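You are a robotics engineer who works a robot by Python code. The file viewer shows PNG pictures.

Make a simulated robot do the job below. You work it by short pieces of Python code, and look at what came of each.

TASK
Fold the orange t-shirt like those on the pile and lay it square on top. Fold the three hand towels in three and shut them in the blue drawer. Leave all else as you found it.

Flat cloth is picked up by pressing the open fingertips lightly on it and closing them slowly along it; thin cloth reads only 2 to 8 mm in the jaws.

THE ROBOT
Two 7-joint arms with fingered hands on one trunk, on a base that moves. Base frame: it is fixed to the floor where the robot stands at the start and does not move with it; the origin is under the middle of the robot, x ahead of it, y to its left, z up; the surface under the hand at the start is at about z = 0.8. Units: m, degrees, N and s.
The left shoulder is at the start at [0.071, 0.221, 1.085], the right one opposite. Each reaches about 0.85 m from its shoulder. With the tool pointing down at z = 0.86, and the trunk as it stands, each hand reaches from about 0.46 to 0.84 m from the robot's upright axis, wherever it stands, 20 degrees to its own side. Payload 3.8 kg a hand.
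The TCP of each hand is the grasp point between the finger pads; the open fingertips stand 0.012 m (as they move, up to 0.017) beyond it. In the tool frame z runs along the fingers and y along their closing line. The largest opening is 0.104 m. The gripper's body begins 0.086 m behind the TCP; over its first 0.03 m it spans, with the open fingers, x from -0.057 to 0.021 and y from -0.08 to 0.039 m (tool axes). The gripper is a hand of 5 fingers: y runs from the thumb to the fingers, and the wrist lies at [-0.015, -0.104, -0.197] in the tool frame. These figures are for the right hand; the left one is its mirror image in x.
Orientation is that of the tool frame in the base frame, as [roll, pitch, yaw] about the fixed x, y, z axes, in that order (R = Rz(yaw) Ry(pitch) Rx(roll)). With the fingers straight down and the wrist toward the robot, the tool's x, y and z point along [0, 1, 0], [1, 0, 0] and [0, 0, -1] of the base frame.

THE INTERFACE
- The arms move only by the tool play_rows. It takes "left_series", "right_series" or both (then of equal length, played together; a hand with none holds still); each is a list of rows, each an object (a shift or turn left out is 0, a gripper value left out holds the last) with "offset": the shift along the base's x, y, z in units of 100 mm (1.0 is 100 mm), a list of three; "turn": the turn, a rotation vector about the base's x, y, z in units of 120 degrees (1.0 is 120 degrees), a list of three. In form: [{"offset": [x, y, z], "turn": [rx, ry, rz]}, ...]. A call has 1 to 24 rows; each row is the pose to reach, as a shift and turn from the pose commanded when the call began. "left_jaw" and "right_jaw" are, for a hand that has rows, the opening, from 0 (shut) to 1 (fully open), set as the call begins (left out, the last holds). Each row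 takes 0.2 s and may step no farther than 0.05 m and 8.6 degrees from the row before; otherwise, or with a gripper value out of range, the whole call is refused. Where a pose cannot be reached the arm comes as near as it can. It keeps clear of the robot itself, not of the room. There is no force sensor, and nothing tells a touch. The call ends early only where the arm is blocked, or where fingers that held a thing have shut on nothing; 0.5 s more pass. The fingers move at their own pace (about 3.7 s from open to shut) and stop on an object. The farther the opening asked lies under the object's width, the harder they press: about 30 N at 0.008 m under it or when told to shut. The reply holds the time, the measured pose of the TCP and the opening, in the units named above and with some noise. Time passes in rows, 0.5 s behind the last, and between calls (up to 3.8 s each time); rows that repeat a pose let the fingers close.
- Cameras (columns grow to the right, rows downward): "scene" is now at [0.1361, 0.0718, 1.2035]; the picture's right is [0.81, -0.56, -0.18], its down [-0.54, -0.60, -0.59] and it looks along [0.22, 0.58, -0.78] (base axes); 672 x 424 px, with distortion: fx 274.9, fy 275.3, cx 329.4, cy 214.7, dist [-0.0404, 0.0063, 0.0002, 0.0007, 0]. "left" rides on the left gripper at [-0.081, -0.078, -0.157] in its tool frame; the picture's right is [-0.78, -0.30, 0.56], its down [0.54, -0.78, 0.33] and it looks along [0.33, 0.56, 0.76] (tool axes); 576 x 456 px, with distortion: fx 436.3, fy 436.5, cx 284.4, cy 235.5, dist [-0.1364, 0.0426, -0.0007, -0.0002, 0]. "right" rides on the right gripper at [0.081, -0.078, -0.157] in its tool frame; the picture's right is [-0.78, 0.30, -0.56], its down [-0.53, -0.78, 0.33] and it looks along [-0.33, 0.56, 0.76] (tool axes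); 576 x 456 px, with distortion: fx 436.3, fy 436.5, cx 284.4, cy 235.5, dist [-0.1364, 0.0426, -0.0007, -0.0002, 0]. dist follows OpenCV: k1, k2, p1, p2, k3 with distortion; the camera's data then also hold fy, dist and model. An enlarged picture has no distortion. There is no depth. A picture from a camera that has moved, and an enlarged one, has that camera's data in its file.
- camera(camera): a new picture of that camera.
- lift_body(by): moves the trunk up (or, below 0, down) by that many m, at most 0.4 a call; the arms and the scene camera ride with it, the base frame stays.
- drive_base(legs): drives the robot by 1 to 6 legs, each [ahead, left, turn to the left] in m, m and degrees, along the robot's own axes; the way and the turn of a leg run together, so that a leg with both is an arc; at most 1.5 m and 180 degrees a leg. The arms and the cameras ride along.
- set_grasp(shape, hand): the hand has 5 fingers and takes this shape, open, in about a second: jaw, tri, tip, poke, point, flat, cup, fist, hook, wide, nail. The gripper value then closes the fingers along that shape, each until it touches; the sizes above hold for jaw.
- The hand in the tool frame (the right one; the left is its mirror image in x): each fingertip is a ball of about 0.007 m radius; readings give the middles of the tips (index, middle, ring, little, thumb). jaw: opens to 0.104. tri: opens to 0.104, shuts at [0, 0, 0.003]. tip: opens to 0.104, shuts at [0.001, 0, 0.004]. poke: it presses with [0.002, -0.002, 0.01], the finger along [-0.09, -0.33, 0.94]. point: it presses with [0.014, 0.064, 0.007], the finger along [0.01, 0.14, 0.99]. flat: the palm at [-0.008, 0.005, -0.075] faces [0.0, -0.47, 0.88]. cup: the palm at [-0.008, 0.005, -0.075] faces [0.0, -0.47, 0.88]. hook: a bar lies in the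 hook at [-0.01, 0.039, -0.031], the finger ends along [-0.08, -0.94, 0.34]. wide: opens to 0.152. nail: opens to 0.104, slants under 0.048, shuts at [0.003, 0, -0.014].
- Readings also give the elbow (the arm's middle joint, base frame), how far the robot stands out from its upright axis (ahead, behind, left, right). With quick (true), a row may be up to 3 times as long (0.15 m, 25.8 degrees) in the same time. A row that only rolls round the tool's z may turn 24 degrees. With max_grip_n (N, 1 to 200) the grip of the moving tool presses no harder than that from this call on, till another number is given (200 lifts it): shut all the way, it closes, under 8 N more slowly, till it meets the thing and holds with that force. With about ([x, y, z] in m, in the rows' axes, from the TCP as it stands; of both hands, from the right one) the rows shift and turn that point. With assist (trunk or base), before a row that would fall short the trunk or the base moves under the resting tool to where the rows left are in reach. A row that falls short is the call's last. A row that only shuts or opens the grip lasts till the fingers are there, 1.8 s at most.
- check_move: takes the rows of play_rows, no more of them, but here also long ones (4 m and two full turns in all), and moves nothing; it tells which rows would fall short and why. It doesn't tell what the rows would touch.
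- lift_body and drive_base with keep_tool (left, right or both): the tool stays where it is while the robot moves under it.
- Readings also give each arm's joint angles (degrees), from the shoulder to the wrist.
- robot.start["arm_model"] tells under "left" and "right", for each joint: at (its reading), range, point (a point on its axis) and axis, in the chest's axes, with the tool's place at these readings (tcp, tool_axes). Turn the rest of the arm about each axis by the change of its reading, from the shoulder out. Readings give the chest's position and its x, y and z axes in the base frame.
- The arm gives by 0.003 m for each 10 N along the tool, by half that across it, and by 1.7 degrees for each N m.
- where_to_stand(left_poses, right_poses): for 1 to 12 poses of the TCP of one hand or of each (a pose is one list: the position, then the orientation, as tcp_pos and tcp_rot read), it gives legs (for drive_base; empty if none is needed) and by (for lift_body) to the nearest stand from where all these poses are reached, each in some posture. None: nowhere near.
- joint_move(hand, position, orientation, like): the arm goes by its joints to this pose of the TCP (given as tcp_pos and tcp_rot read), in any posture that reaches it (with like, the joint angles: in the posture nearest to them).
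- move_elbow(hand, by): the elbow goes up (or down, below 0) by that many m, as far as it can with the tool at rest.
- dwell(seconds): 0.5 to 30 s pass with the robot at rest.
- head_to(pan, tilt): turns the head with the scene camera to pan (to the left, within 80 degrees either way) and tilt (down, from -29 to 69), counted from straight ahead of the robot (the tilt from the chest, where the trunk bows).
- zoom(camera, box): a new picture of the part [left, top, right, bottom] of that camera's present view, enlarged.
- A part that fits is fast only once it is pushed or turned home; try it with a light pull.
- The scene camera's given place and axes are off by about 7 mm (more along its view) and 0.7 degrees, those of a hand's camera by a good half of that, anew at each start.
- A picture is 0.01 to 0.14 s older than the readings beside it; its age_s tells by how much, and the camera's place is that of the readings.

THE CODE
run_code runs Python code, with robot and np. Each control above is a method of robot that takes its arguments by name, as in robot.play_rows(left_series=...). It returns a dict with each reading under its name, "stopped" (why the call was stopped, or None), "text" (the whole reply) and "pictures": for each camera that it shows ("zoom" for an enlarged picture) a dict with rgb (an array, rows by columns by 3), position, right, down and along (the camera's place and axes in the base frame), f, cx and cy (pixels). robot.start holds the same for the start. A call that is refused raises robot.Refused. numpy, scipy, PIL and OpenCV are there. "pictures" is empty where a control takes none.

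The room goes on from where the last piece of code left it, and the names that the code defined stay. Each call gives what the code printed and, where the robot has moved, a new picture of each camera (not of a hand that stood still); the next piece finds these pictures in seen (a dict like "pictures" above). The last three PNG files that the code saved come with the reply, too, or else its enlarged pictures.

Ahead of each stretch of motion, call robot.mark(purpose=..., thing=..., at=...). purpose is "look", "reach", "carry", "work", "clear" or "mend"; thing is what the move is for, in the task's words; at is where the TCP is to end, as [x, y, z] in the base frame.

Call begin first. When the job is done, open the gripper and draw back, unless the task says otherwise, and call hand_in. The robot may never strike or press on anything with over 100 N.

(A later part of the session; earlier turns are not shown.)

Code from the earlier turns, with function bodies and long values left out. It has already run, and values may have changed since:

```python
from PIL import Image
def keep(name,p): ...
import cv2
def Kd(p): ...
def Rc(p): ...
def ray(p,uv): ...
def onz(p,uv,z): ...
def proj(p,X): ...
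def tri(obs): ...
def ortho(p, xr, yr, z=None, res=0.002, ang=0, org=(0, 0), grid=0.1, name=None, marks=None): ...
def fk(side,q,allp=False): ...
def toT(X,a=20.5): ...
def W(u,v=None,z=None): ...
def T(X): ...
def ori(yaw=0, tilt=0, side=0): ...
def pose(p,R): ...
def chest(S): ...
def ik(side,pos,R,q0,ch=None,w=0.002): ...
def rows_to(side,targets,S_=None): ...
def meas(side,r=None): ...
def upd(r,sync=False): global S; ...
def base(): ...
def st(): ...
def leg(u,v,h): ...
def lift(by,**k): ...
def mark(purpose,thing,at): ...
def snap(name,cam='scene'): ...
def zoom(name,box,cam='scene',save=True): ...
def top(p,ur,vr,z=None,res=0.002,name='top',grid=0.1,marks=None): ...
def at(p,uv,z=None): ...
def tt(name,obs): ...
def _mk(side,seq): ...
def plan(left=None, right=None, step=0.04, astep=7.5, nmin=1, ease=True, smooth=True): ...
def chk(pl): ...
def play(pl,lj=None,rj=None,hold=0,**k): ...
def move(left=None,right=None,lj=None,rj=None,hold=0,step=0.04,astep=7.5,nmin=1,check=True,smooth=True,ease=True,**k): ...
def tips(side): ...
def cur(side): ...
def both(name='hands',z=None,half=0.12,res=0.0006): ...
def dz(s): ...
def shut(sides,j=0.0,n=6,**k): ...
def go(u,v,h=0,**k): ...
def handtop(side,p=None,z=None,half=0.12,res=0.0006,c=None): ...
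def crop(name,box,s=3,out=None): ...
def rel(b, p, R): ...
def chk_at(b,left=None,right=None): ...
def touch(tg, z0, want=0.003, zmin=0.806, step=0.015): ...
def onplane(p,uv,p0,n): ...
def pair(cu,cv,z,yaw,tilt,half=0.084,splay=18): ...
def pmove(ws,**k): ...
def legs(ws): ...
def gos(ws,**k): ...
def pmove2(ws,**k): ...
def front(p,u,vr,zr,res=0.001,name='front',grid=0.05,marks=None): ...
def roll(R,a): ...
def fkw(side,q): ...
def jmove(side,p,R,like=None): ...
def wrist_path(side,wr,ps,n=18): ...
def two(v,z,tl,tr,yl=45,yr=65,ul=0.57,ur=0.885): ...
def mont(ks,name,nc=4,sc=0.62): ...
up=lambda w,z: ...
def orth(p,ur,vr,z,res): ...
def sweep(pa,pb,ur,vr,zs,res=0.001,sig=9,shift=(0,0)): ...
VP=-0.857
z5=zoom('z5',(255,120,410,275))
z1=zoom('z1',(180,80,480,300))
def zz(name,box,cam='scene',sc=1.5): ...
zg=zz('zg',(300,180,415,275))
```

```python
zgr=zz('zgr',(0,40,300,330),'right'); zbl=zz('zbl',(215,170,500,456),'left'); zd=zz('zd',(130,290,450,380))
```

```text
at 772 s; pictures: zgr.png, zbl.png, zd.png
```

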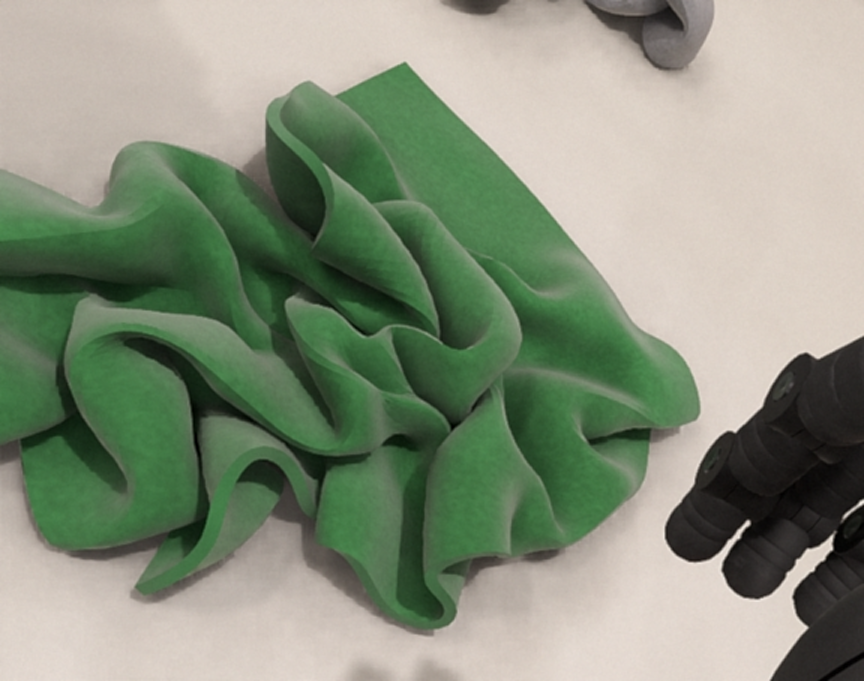

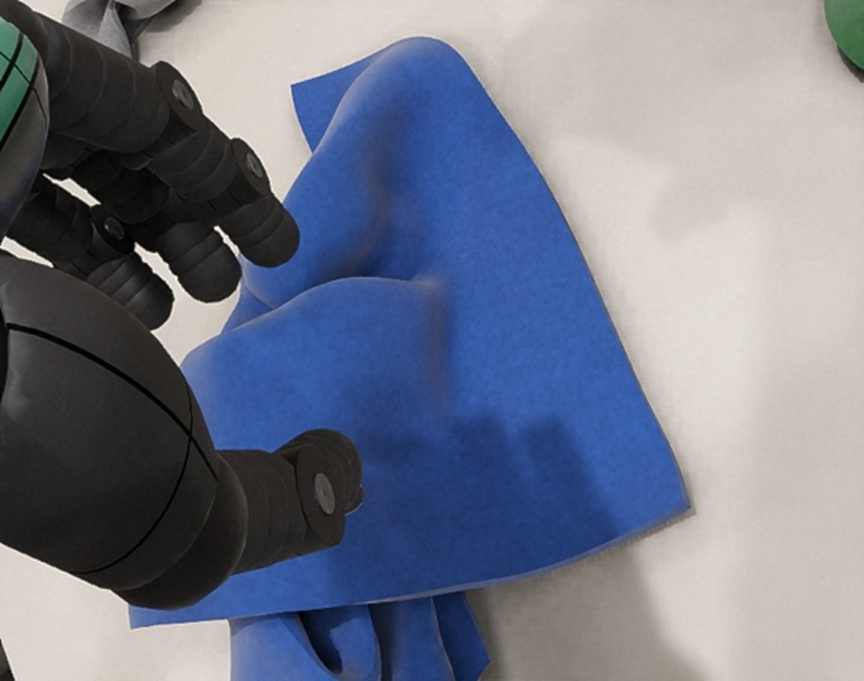

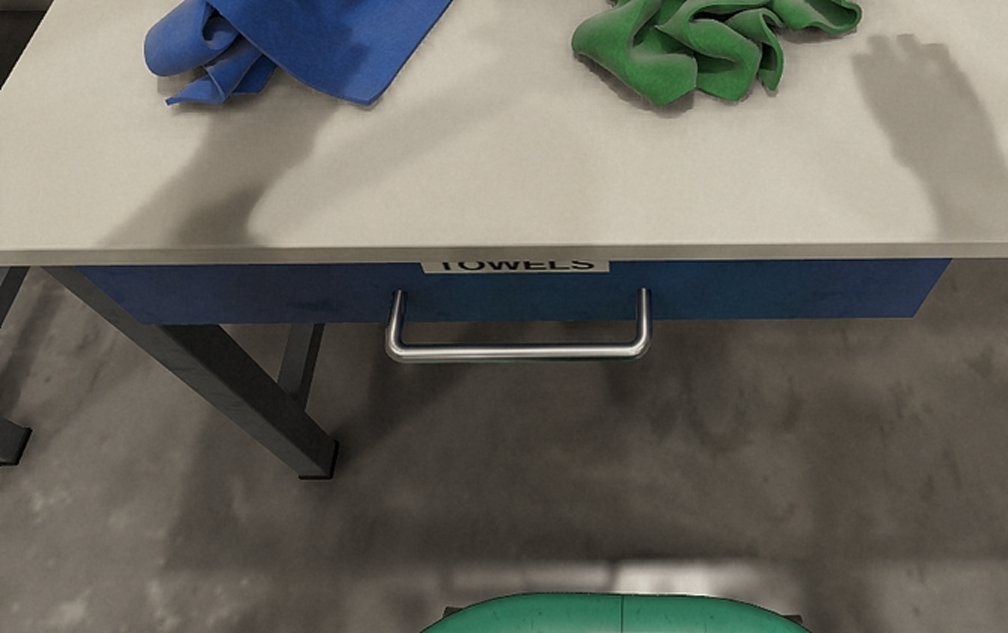

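```python
a=zz('za',(385,0,576,215),'left'); b=zz('zb2',(355,182,412,250)); c=zz('zc',(305,225,390,272))
```

```text
at 772 s; pictures: za.png, zb2.png, zc.png
```

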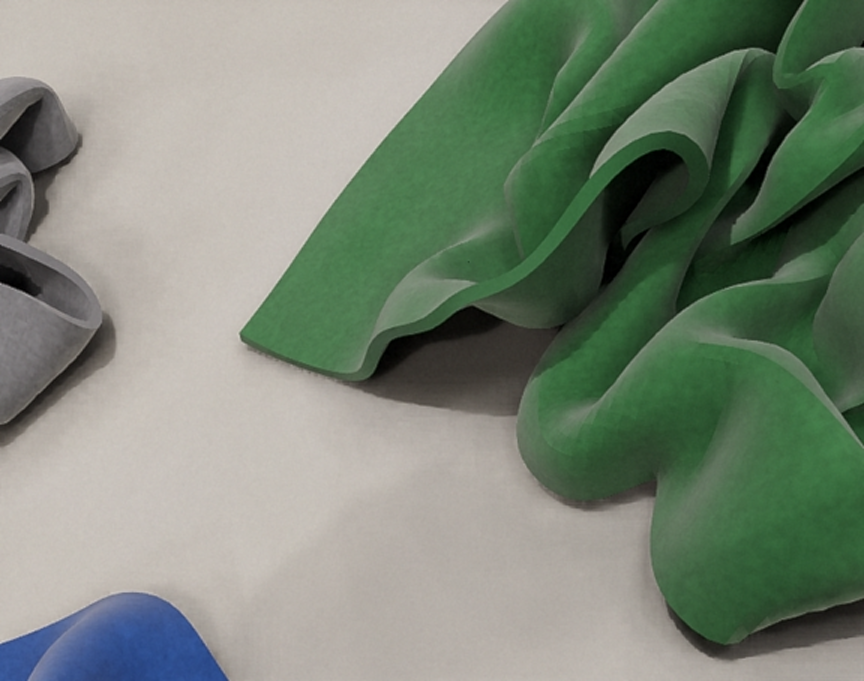

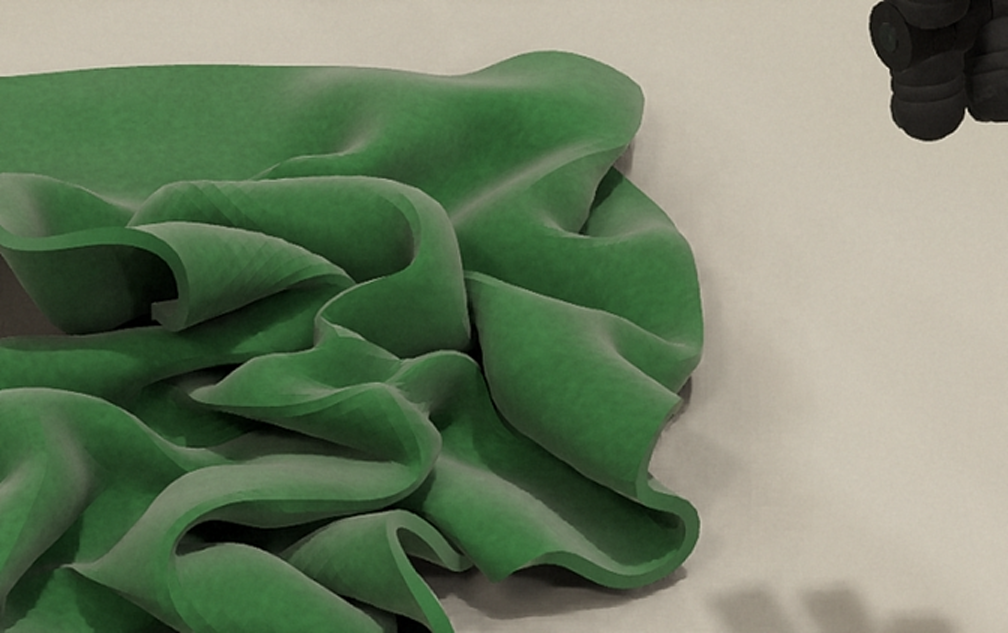

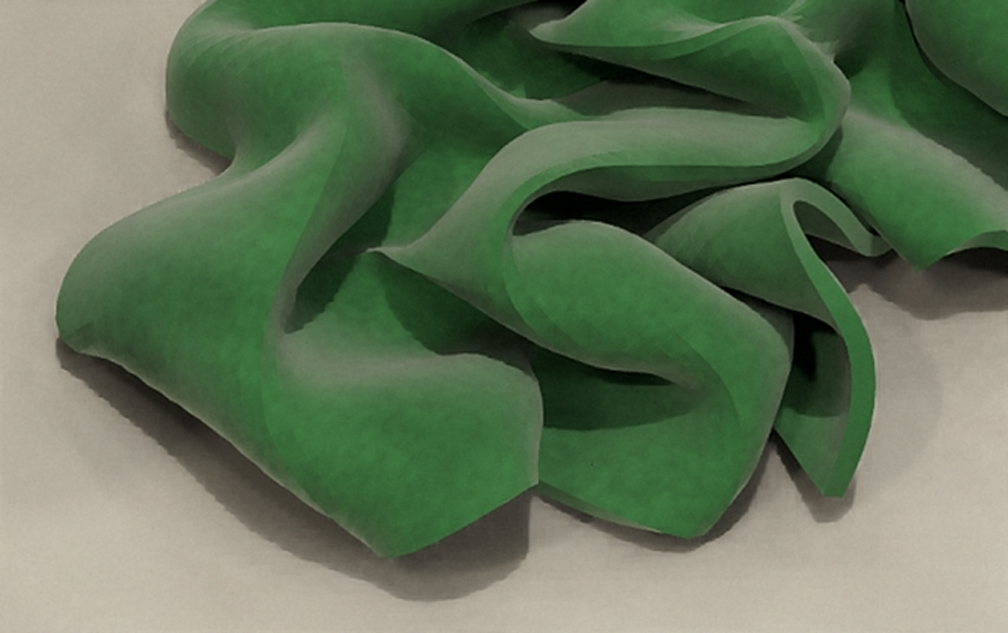

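```python
print(at(zg,[(262/1.5,72/1.5)],0.80).round(3), at(zgr,[(405/1.5,63/1.5)],0.806).round(3), at(a,[(241/1.5,335/1.5)],0.806).round(3))
mark('reach','green hand towel',(0.755,0.42,0.815))
Lw=[((0.68,0.50,0.96),ori(-35,2)),((0.757,0.421,0.875),ori(-50,0))]
print(chk(plan(Lw+[((0.757,0.421,0.81),ori(-50,0))]))[:200])
move(left=Lw,lj=0.3,step=0.035); st()
Image.fromarray(handtop('left',z=0.806,half=0.12,res=0.0004)).save('ht.png')
```

```text
[[0.779 0.438 0.8  ]] [[0.792 0.444 0.806]] [[0.788 0.449 0.806]]
left hand would fall short: row 11 (row 11: the arm is stretched; short by 0.008 m and 0.0 degrees; the last pose is in reach with the trunk moved by -0.1 m; with assist the robot looks for a place fr
t 774.1 base [0.08  0.413 0.3  ] trunk [-0.269, 0.188] chest [0.077 0.417 1.196] pitch 5.4
  left [0.7561 0.4213 0.8752] cmd [0.757 0.421 0.875] rot [179.8   0.1  60.3] w 0.031 q [78.5, 6.1, -74.0, 35.4, 86.0, -50.5, -28.8] elb [0.4  0.64 1.12]
  right [0.5608 0.2203 0.9903] cmd [0.5608 0.2193 0.99  ] rot [175.2   1.6 128.4] w 0.0338 q [30.4, 47.0, -18.3, 126.5, 44.4, -83.9, 22.3] elb [ 0.23 -0.01  1.02]
at 774 s; pictures: scene, left, ht.png
```

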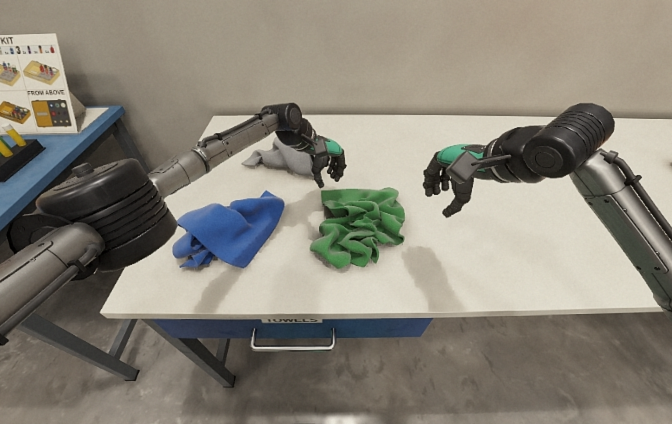

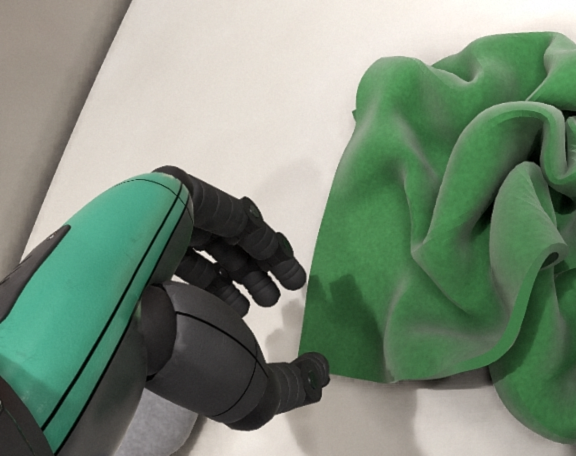

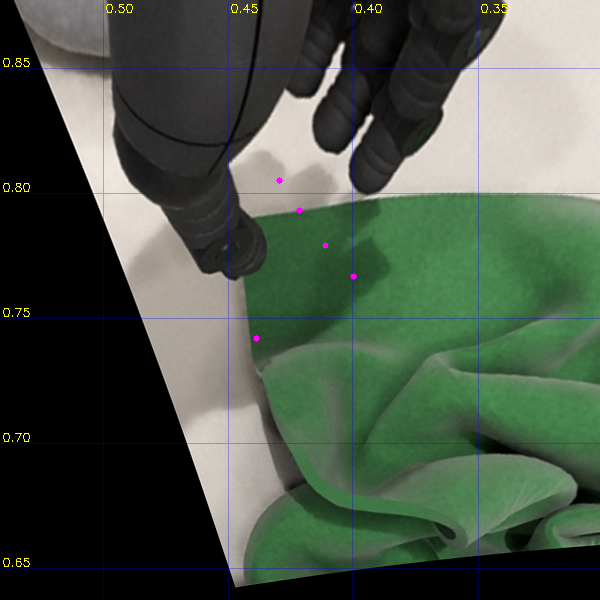

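```python
lift(-0.045); st()
move(left=[((0.766,0.423,0.826),ori(-50,2))],step=0.02)
touch({'left':(0.766,0.423)},0.8125,want=0.003)
shut(['left'],0.0,n=7)
mark('carry','green hand towel',(0.66,0.30,1.40))
move(left=[((0.764,0.421,0.87),ori(-50,3)),((0.73,0.39,1.05),ori(-40,15))],step=0.035); st()
```

```text
t 775.2 base [0.08  0.413 0.3  ] trunk [-0.224, 0.233] chest [0.091 0.417 1.151] pitch 8.2
  left [0.7567 0.4221 0.8311] cmd [0.7567 0.4221 0.8311] rot [179.8   0.2  60.2] w 0.031 q [68.4, 3.4, -40.8, 44.8, 53.4, -62.3, -28.5] elb [0.4  0.64 1.02]
  right [0.5597 0.22   0.9466] cmd [0.5597 0.22   0.9466] rot [175.2   1.6 128.4] w 0.0338 q [31.6, 49.0, -17.0, 129.6, 45.5, -84.3, 23.9] elb [ 0.24 -0.02  0.97]
{'left': (0.8125, 0.0027)}
t 782.2 base [0.08  0.413 0.3  ] trunk [-0.224, 0.233] chest [0.092 0.417 1.151] pitch 8.2
  left [0.7303 0.3894 1.0484] cmd [0.73 0.39 1.05] rot [165.2   0.   70.6] w 0.0 q [73.8, 12.0, -40.2, 79.2, 47.8, -71.9, 4.0] elb [0.4  0.68 1.05]
  right [0.5607 0.2198 0.9452] cmd [0.5597 0.22   0.9466] rot [175.3   1.5 128.4] w 0.0338 q [31.5, 48.9, -17.1, 129.4, 45.4, -84.2, 23.8] elb [ 0.24 -0.02  0.97]
at 782 s; pictures: scene, right, left
```

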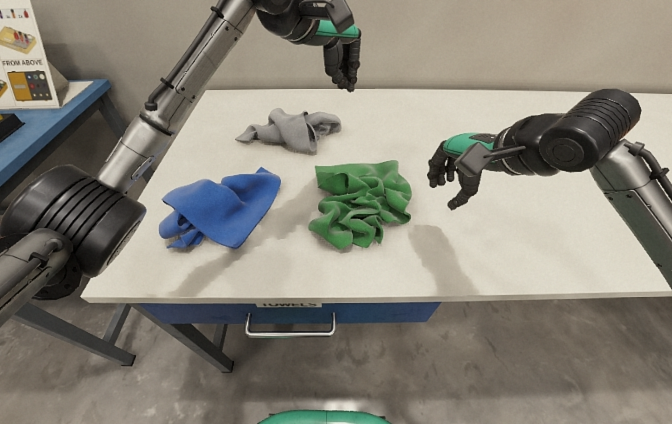

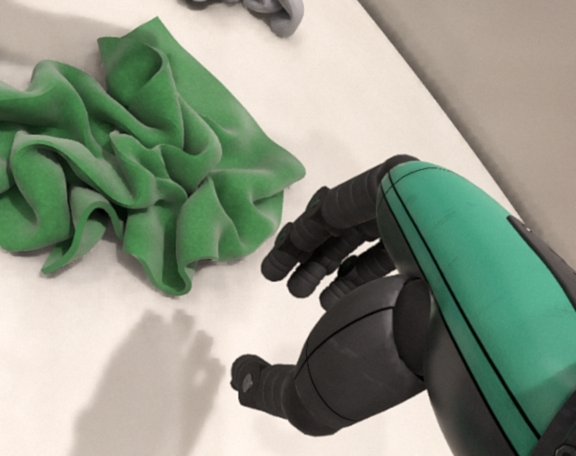

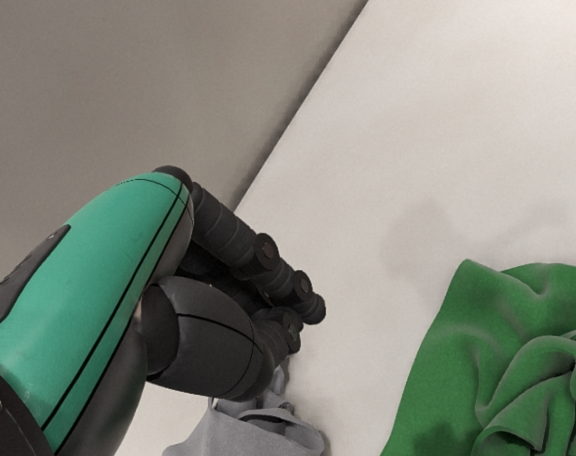

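```python
zg=zz('zg',(295,150,425,260)); zgr=zoom('zgr',(60,0,320,200),'right',save=False)
top(zg,(0.62,0.86),(0.2,0.5),z=0.80,res=0.0004,name='top',grid=0.05);
top(zgr,(0.62,0.86),(0.2,0.5),z=0.806,res=0.0004,name='top2',grid=0.05);
```

```text
at 782 s; pictures: zg.png, top.png, top2.png
```

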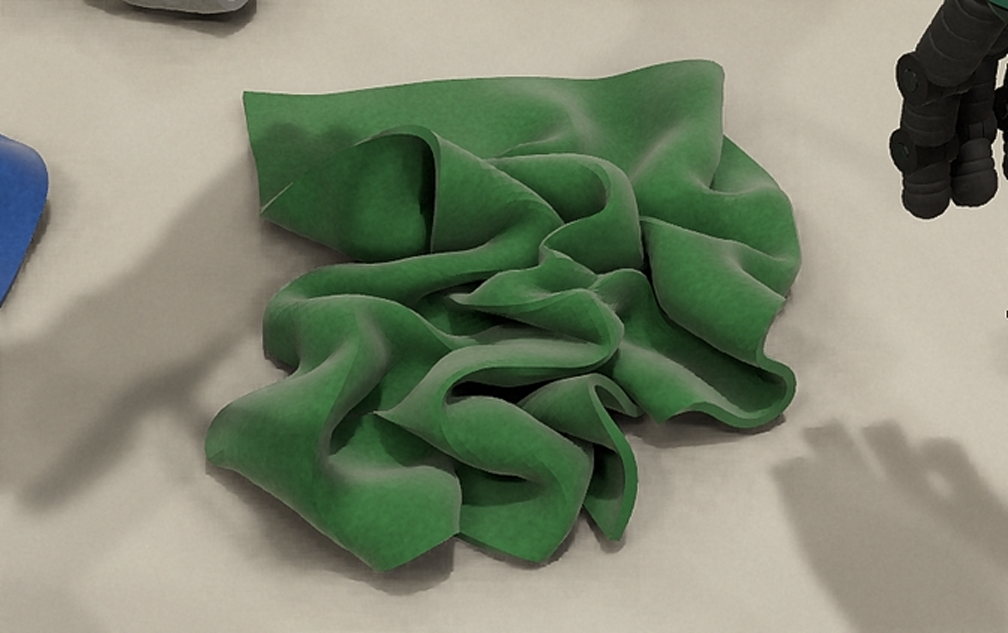

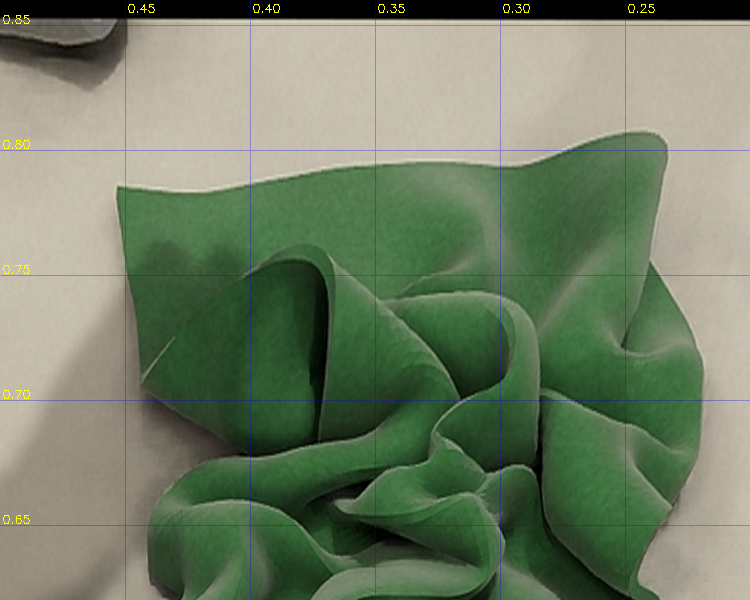

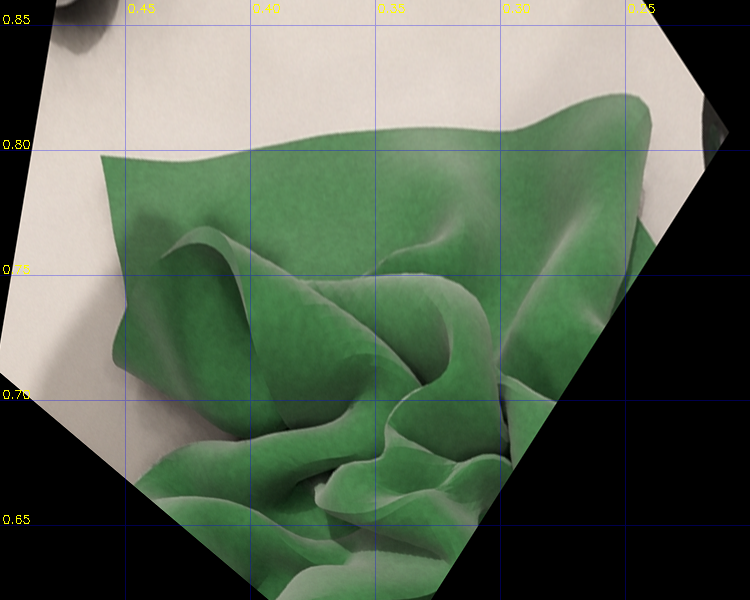

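```python
mark('mend','green hand towel',(0.777,0.404,0.815))
Lw=[((0.775,0.405,0.90),ori(-70,0)),((0.778,0.404,0.83),ori(-75,0))]
c=chk(plan(Lw+[((0.778,0.404,0.81),ori(-75,0))])); print(c[:200])
move(left=Lw,lj=0.6,step=0.03)
touch({'left':(0.778,0.404)},0.8125,want=0.003)
shut(['left'],0.0,n=11); st(); p1=snap('l1','left')
move(left=[((0.775,0.402,0.89),None)],step=0.018); st()
p2=snap('l2','left'); Image.fromarray(np.hstack([p1['rgb'],p2['rgb']])).save('cmp.png')
```

```text
left hand would fall short: row 5, 6, 7 (row 5: the arm is stretched; short by 0.041 m and 5.0 degrees; the last pose is in reach with the trunk moved by -0.2 m; with assist the robot looks for a plac
Traceback (most recent call last):
  File "code208", line 4, in <module>
    move(left=Lw,lj=0.6,step=0.03)
    ~~~~^^^^^^^^^^^^^^^^^^^^^^^^^^
  File "code12", line 63, in move
    if 'short' in c: raise RuntimeError(c)
                     ^^^^^^^^^^^^^^^^^^^^^
RuntimeError: left hand would fall short: row 5, 6, 7, 8 (row 5: the arm is stretched; short by 0.009 m and 2.0 degrees; the last pose is in reach with the trunk moved by -0.2 m; with assist the robot looks for a place from which the rows are in reach)
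at 782 s; pictures: scene
```

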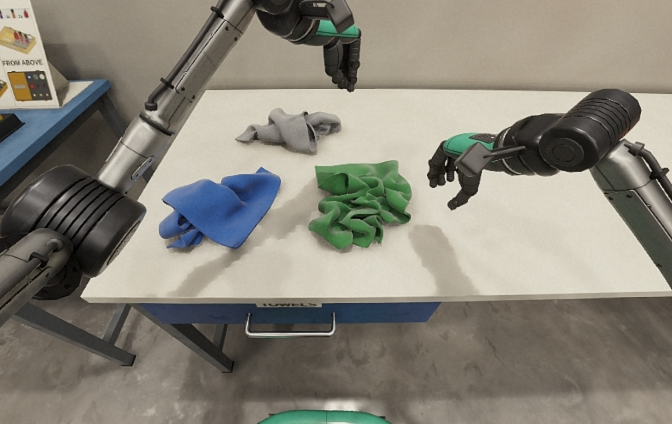

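```python
go(0.165,0.33,0)
Lw=[((0.785,0.39,0.92),ori(-68,0)),((0.778,0.404,0.835),ori(-75,0))]
c=chk(plan(Lw+[((0.778,0.404,0.81),ori(-75,0))])); print(c[:200])
move(left=Lw,lj=0.6,step=0.024,hold=1)
touch({'left':(0.778,0.404)},0.8125,want=0.003)
shut(['left'],0.0,n=11); st(); p1=snap('l1','left')
move(left=[((0.775,0.402,0.89),None)],step=0.018); st()
p2=snap('l2','left'); Image.fromarray(np.hstack([p1['rgb'],p2['rgb']])).save('cmp.png')
```

```text
every row is in reach
{'left': (0.8125, 0.0033)}
t 793.1 base [ 0.166  0.335 -0.2  ] trunk [-0.224, 0.233] chest [0.175 0.334 1.151] pitch 8.2
  left [0.7784 0.4039 0.8164] cmd [0.778  0.404  0.8125] rot [179.9  -0.1  35.4] w 0.0 q [60.9, 17.4, -40.6, 60.3, 70.5, -74.6, -53.3] elb [0.46 0.62 0.99]
  right [0.6444 0.135  0.9457] cmd [0.6449 0.135  0.9455] rot [175.3   1.5 128.2] w 0.0338 q [31.5, 48.9, -17.1, 129.4, 45.4, -84.2, 23.8] elb [ 0.32 -0.1   0.97]
t 794.5 base [ 0.166  0.335 -0.2  ] trunk [-0.224, 0.233] chest [0.176 0.334 1.151] pitch 8.2
  left [0.775  0.4022 0.8904] cmd [0.775 0.402 0.89 ] rot [-179.9    0.1   35.5] w 0.0 q [65.3, 18.9, -38.9, 66.8, 71.2, -81.8, -46.2] elb [0.47 0.63 1.01]
  right [0.6451 0.1349 0.9454] cmd [0.6449 0.135  0.9455] rot [175.3   1.5 128.2] w 0.0338 q [31.5, 48.9, -17.1, 129.4, 45.4, -84.2, 23.8] elb [ 0.32 -0.1   0.97]
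at 795 s; pictures: scene, right, left, cmp.png
```

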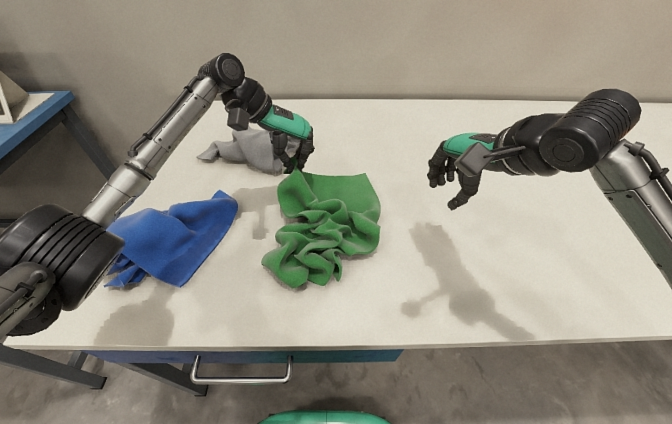

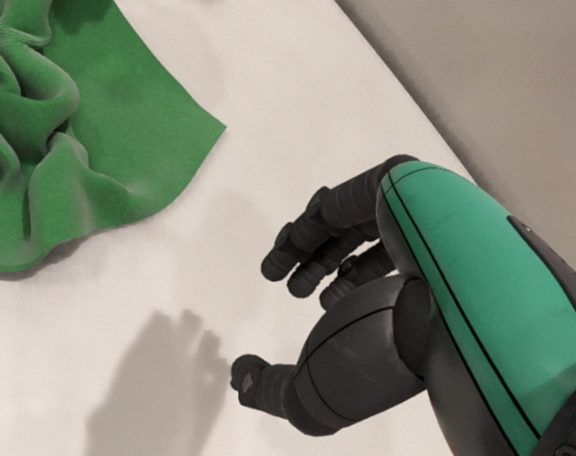

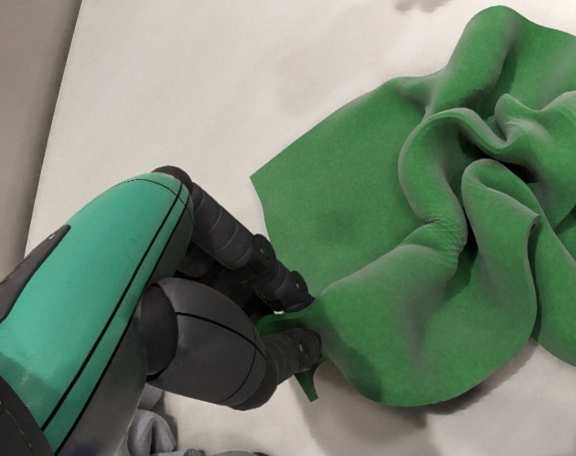

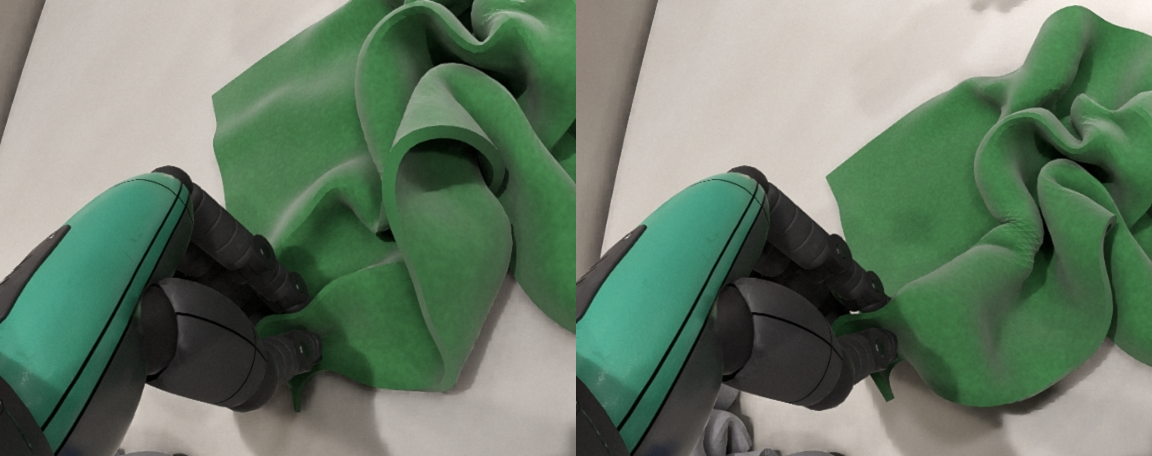

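```python
ps=snap('s','scene'); pr=snap('r','right'); pl_=snap('l','left')
print(at(pr,[(226,126)],0.806).round(3),at(pl_,[(250,177)],0.806).round(3),at(p1,[(212,95)],0.806).round(3))
tt('corner',[('r',(226,126)),('l',(250,177))])
zg=zoom('zg',(250,150,400,295),save=False)
a=top(zg,(0.55,0.88),(0.15,0.5),z=0.80,res=0.0006,name=None,grid=0.05); b=top(pr,(0.55,0.88),(0.15,0.5),z=0.806,res=0.0006,name=None,grid=0.05)
Image.fromarray(np.hstack([a,b])).save('top.png')
```

```text
[[0.853 0.242 0.806]] [[0.851 0.251 0.806]] [[0.831 0.232 0.806]]
corner [0.858  0.2436 0.7993] [0.0017, 0.0017]
at 795 s; pictures: top.png
```

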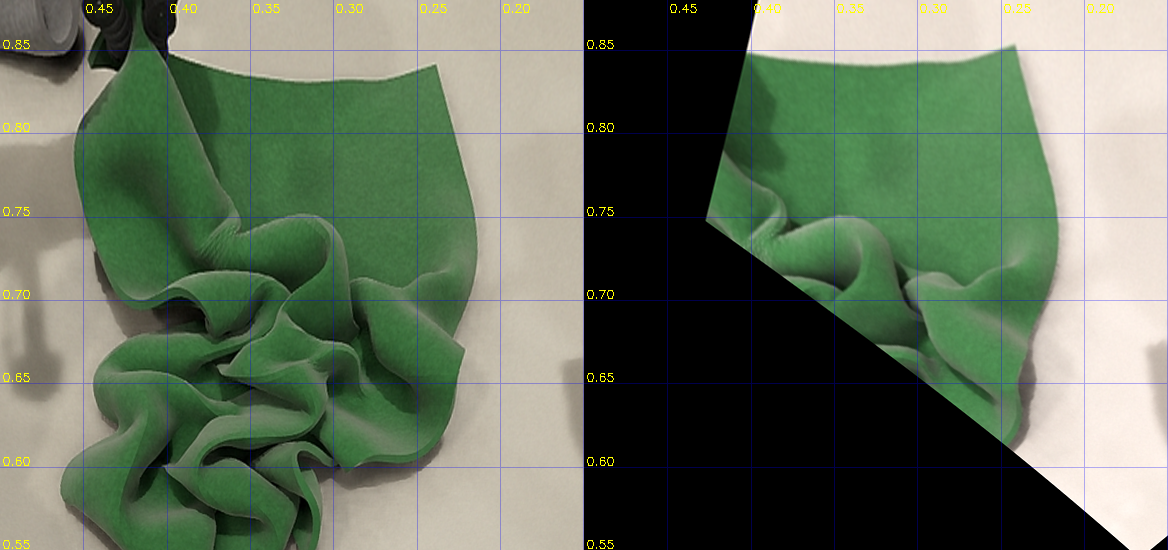

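```python
mark('reach','green hand towel',(0.798,0.257,0.815))
Rw=[((0.76,0.22,0.92),ori(16,2)),((0.798,0.257,0.835),ori(15,0))]
c=chk(plan(None,Rw+[((0.798,0.257,0.81),ori(15,0))])); print(c[:200])
move(right=Rw,rj=0.6,step=0.028)
touch({'right':(0.798,0.257)},0.8138,want=0.003)
shut(['right'],0.0,n=11)
mark('carry','green hand towel',(0.85,-0.12,1.35))
move(left=[((0.778,0.41,0.90),None),((0.78,0.42,0.93),ori(-68,3))],right=[((0.797,0.255,0.86),None),((0.79,0.238,0.93),ori(15,3))],step=0.02); st()
```

```text
every row is in reach
{'right': (0.8138, 0.0031)}
t 804.6 base [ 0.166  0.335 -0.2  ] trunk [-0.224, 0.233] chest [0.176 0.334 1.151] pitch 8.2
  left [0.7798 0.419  0.9297] cmd [0.78 0.42 0.93] rot [176.8   0.2  42.1] w 0.0 q [65.6, 23.0, -36.7, 72.5, 72.5, -80.9, -38.6] elb [0.46 0.65 1.02]
  right [0.79   0.238  0.9295] cmd [0.79  0.238 0.93 ] rot [176.8   0.1 125.3] w 0.0014 q [57.6, 21.8, -37.1, 91.6, 31.6, -81.3, 22.1] elb [0.44 0.02 0.98]
at 805 s; pictures: scene, right, left
```

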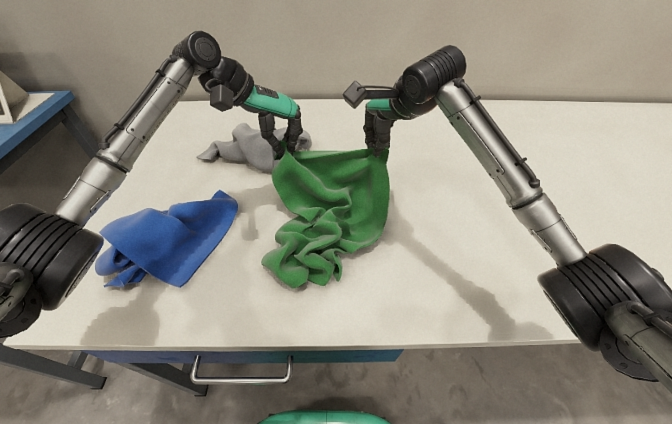

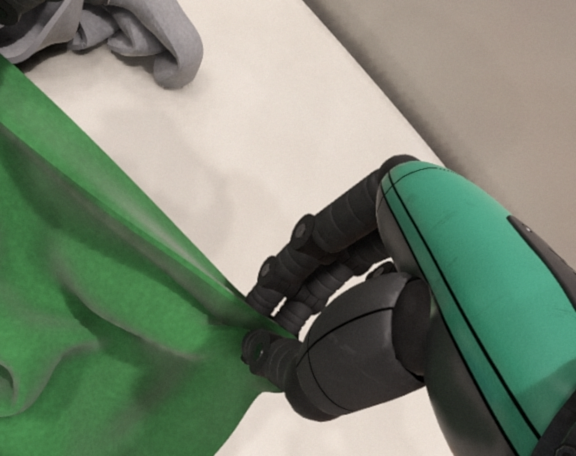

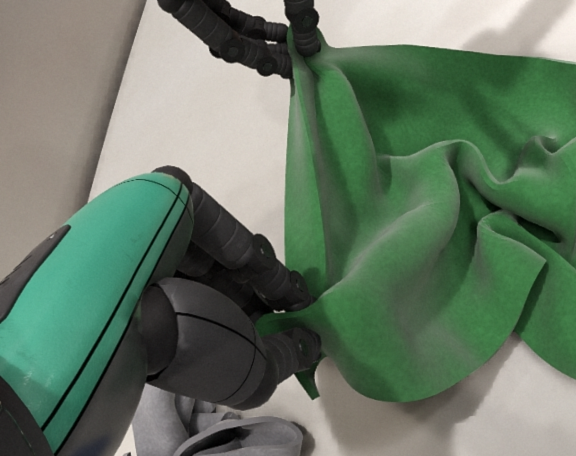

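```python
L=[((0.77,0.41,1.10),ori(-60,12)),((0.76,0.40,1.31),ori(-50,28))]; Rr=[((0.775,0.231,1.10),ori(15,14)),((0.76,0.221,1.32),ori(15,32))]
move(left=L,right=Rr,step=0.035); lift(0.05); st()
upd(robot.head_to(pan=0,tilt=28)); ps=snap('s','scene'); z1=zoom('z1',(220,20,460,330))
```

```text
t 809.2 base [ 0.166  0.335 -0.2  ] trunk [-0.274, 0.183] chest [0.162 0.334 1.202] pitch 5.2
  left [0.7609 0.3997 1.3585] cmd [0.7609 0.3997 1.3585] rot [152.    0.1  60.4] w 0.0 q [91.3, 15.1, -19.8, 73.1, 65.3, -87.5, -9.7] elb [0.49 0.62 1.21]
  right [0.7611 0.2209 1.3682] cmd [0.7611 0.2209 1.3682] rot [147.9  -0.1 125.2] w 0.0 q [86.5, 14.5, -20.8, 92.2, 31.4, -93.9, 17.0] elb [0.48 0.05 1.18]
at 812 s; pictures: scene, right, left, z1.png
```

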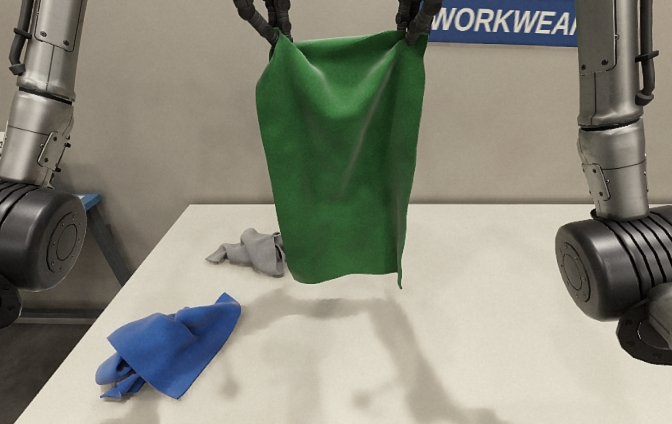

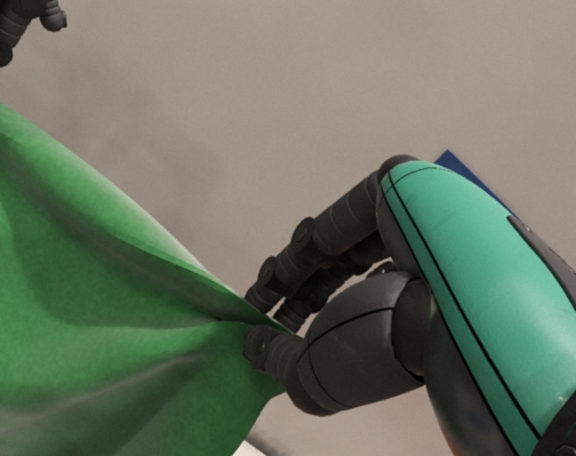

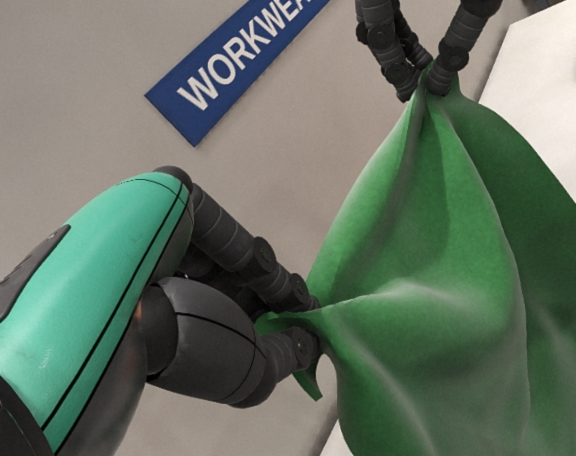

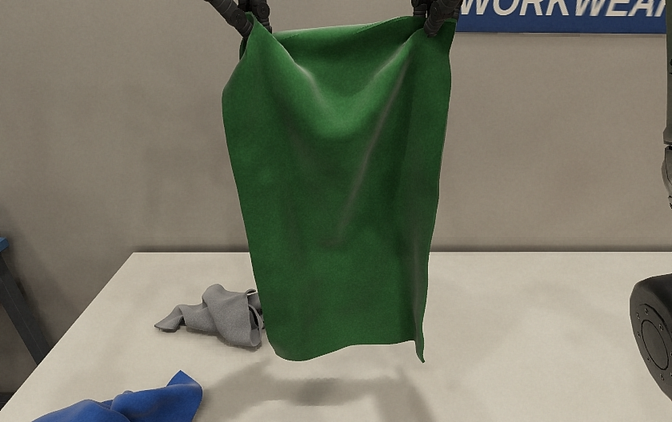

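```python
print(onplane(z1,[(285,360),(360,343),(422,363)],(0.76,0,0),(1,0,0)).round(3))
go(0.15,-0.04,0); st()
VL,VR=0.03,-0.147
L=[((0.90,VL,1.30),ori(-42,38))]; Rr=[((0.91,VR,1.30),ori(15,40))]
L2=[((0.80,VL,1.20),ori(-45,32)),((0.66,VL,1.05),ori(-48,20)),((0.55,VL,0.90),ori(-50,10))]; R2=[((0.81,VR,1.20),ori(15,32)),((0.675,VR,1.05),ori(15,20)),((0.57,VR,0.90),ori(15,10))]
print(chk(plan(L+L2,Rr+R2))[:300])
```

```text
[[0.76  0.395 0.854]
 [0.76  0.264 0.894]
 [0.76  0.149 0.844]]
t 818.5 base [ 0.15  -0.039  0.2  ] trunk [-0.274, 0.183] chest [ 0.146 -0.039  1.202] pitch 5.1
  left [0.7446 0.0322 1.3597] cmd [0.7446 0.0322 1.3597] rot [152.    0.   60.9] w 0.0 q [91.5, 15.1, -19.9, 72.9, 65.3, -87.5, -9.8] elb [0.47 0.25 1.21]
  right [ 0.746  -0.1466  1.3694] cmd [ 0.746  -0.1466  1.3694] rot [147.8   0.  125.6] w 0.0 q [86.6, 14.5, -20.9, 92.1, 31.4, -93.9, 17.0] elb [ 0.47 -0.32  1.18]
every row is in reach
at 819 s; pictures: scene, right, left
```

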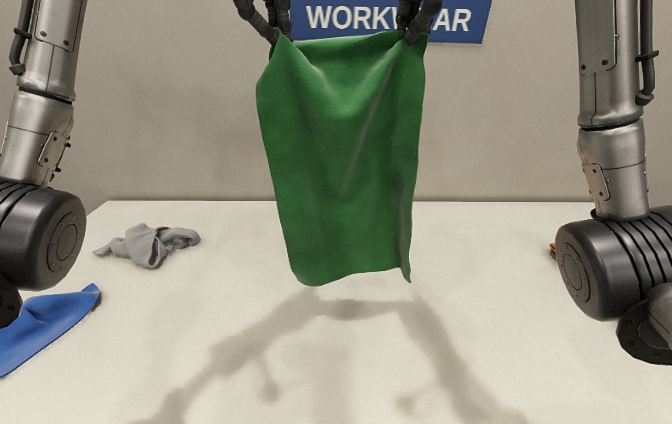

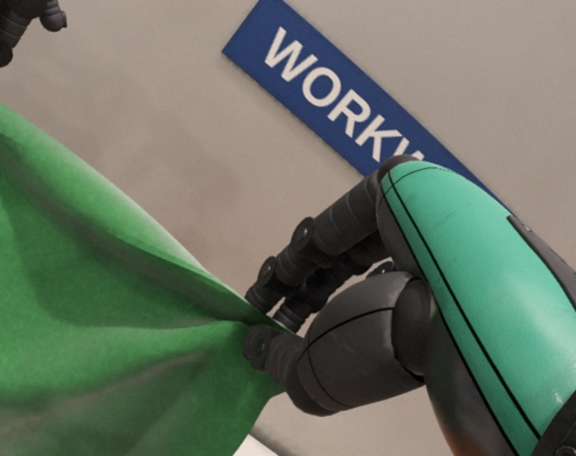

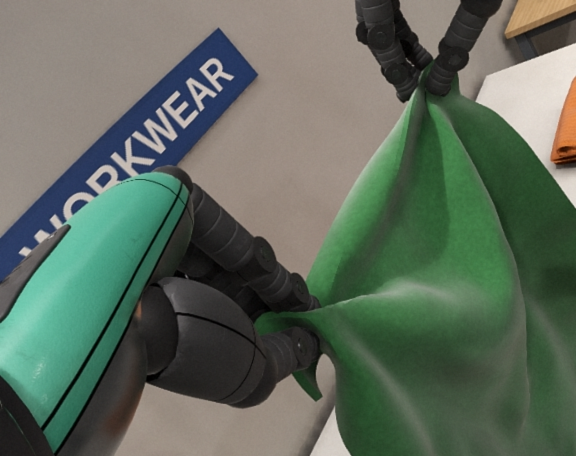

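```python
mark('work','green hand towel',(0.43,0.03,0.84))
move(left=[((0.92,VL,1.33),ori(-42,40))],right=[((0.93,VR,1.335),ori(15,42))],step=0.025,hold=2)
L2=[((0.875,VL,1.28),ori(-43,37)),((0.78,VL,1.20),ori(-45,32)),((0.645,VL,1.05),ori(-48,20))]; R2=[((0.885,VR,1.28),ori(15,38)),((0.79,VR,1.20),ori(15,32)),((0.66,VR,1.05),ori(15,20))]
move(left=L2,right=R2,step=0.028)
go(0.04,-0.04,0)
move(left=[((0.475,VL,0.93),ori(-50,15)),((0.44,VL,0.85),ori(-50,12))],right=[((0.49,VR,0.93),ori(15,20)),((0.46,VR,0.85),ori(15,20))],step=0.028); st()
upd(robot.head_to(pan=0,tilt=42)); ps=snap('s','scene')
top(ps,(0.35,1.1),(-0.35,0.25),z=0.80,res=0.001,name='top',grid=0.05);
```

```text
Traceback (most recent call last):
  File "code214", line 2, in <module>
    move(left=[((0.92,VL,1.33),ori(-42,40))],right=[((0.93,VR,1.335),ori(15,42))],step=0.025,hold=2)
    ~~~~^^^^^^^^^^^^^^^^^^^^^^^^^^^^^^^^^^^^^^^^^^^^^^^^^^^^^^^^^^^^^^^^^^^^^^^^^^^^^^^^^^^^^^^^^^^^
  File "code12", line 63, in move
    if 'short' in c: raise RuntimeError(c)
                     ^^^^^^^^^^^^^^^^^^^^^
RuntimeError: left hand would fall short: row 8 (row 8: the arm is stretched; short by 0.011 m and 1.0 degrees; the last pose is in reach with the trunk moved by 0.1 m; with assist the robot looks for a place from which the rows are in reach)
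at 820 s; pictures: scene
```

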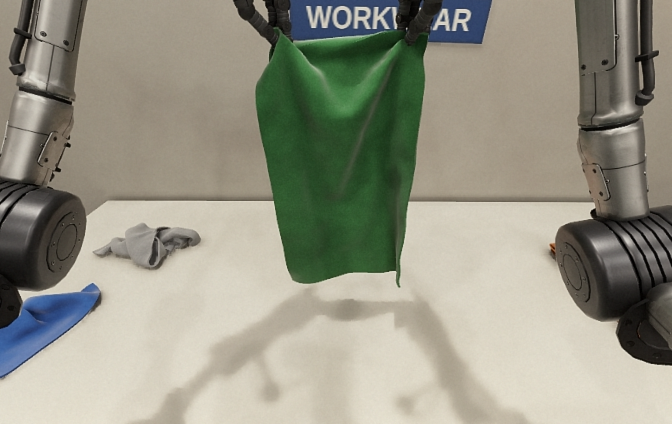

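```python
move(left=[((0.90,VL,1.32),ori(-40,42))],right=[((0.91,VR,1.325),ori(15,42))],step=0.025,hold=2)
L2=[((0.86,VL,1.28),ori(-43,37)),((0.77,VL,1.20),ori(-45,32)),((0.64,VL,1.05),ori(-48,20))]; R2=[((0.87,VR,1.28),ori(15,38)),((0.78,VR,1.20),ori(15,32)),((0.655,VR,1.05),ori(15,20))]
move(left=L2,right=R2,step=0.028)
go(0.04,-0.04,0)
move(left=[((0.47,VL,0.93),ori(-50,15)),((0.435,VL,0.85),ori(-50,12))],right=[((0.485,VR,0.93),ori(15,20)),((0.455,VR,0.85),ori(15,20))],step=0.028); st()
upd(robot.head_to(pan=0,tilt=42)); ps=snap('s','scene')
top(ps,(0.35,1.1),(-0.35,0.25),z=0.80,res=0.001,name='top',grid=0.05);
```

```text
t 831.6 base [ 0.043 -0.04   0.   ] trunk [-0.274, 0.183] chest [ 0.036 -0.04   1.202] pitch 5.1
  left [0.4345 0.0298 0.8509] cmd [0.435 0.03  0.85 ] rot [167.7  -0.2  60.3] w 0.0 q [6.6, 41.6, -28.1, 127.2, 42.9, -53.8, -6.8] elb [0.11 0.36 0.97]
  right [ 0.4539 -0.1473  0.8508] cmd [ 0.455 -0.147  0.85 ] rot [160.1  -0.2 125.5] w 0.0 q [3.4, 46.6, -37.8, 133.0, -6.0, -54.5, 49.8] elb [ 0.09 -0.46  0.98]
at 833 s; pictures: scene, right, left, top.png
```

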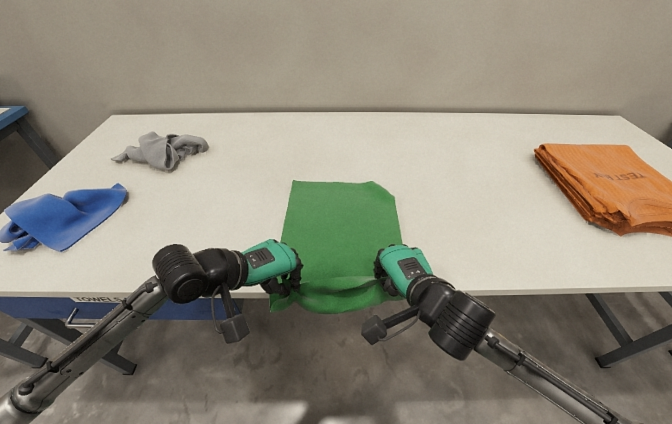

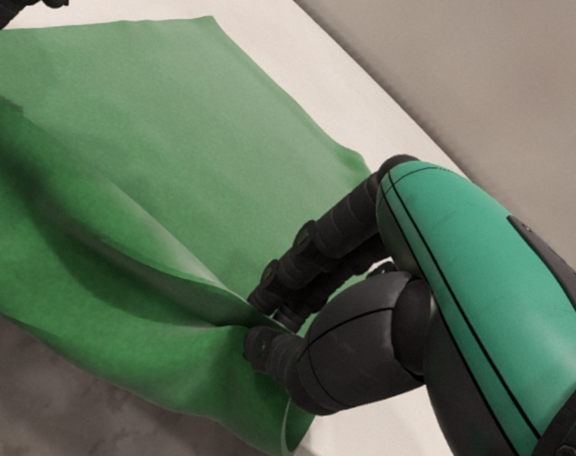

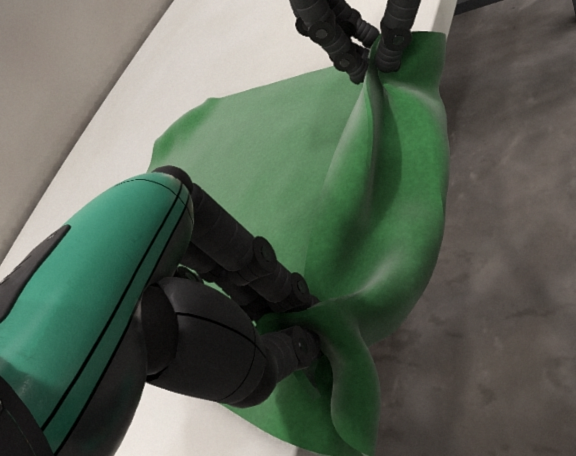

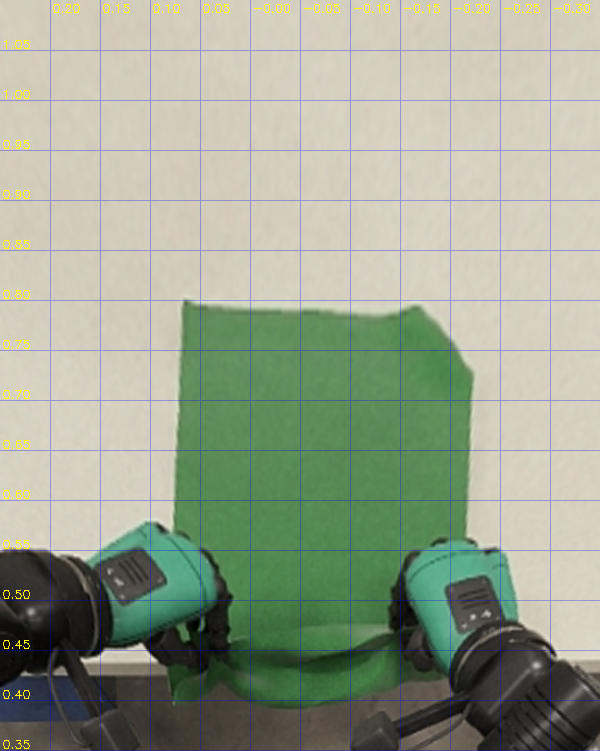

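```python
mark('work','green hand towel',(0.595,-0.008,0.83))
L=[((0.475,0.02,0.90),ori(-56,8)),((0.545,0.003,0.895),ori(-68,2)),((0.592,-0.008,0.836),ori(-75,0))]
Rr=[((0.475,-0.156,0.872),ori(15,12)),((0.52,-0.171,0.868),ori(12,0)),((0.548,-0.182,0.836),ori(10,-5))]
move(left=L,right=Rr,step=0.022); st()
ps=snap('s','scene'); z1=zoom('z1',(240,160,430,320))
top(z1,(0.38,0.88),(-0.3,0.15),z=0.803,res=0.0007,name='top',grid=0.05);
```

```text
t 835.3 base [ 0.043 -0.04   0.   ] trunk [-0.274, 0.183] chest [ 0.036 -0.04   1.202] pitch 5.1
  left [ 0.5914 -0.0085  0.8366] cmd [ 0.592 -0.008  0.836] rot [-179.9   -0.1   35.3] w 0.0 q [48.9, 17.7, -41.7, 72.6, 64.9, -71.7, -45.9] elb [0.29 0.25 1.01]
  right [ 0.5478 -0.1815  0.8368] cmd [ 0.548 -0.182  0.836] rot [-175.1   -0.3  120.5] w 0.0 q [31.9, 34.3, -38.2, 105.7, 27.7, -76.1, 31.4] elb [ 0.21 -0.41  0.98]
at 835 s; pictures: scene, right, left, z1.png, top.png
```

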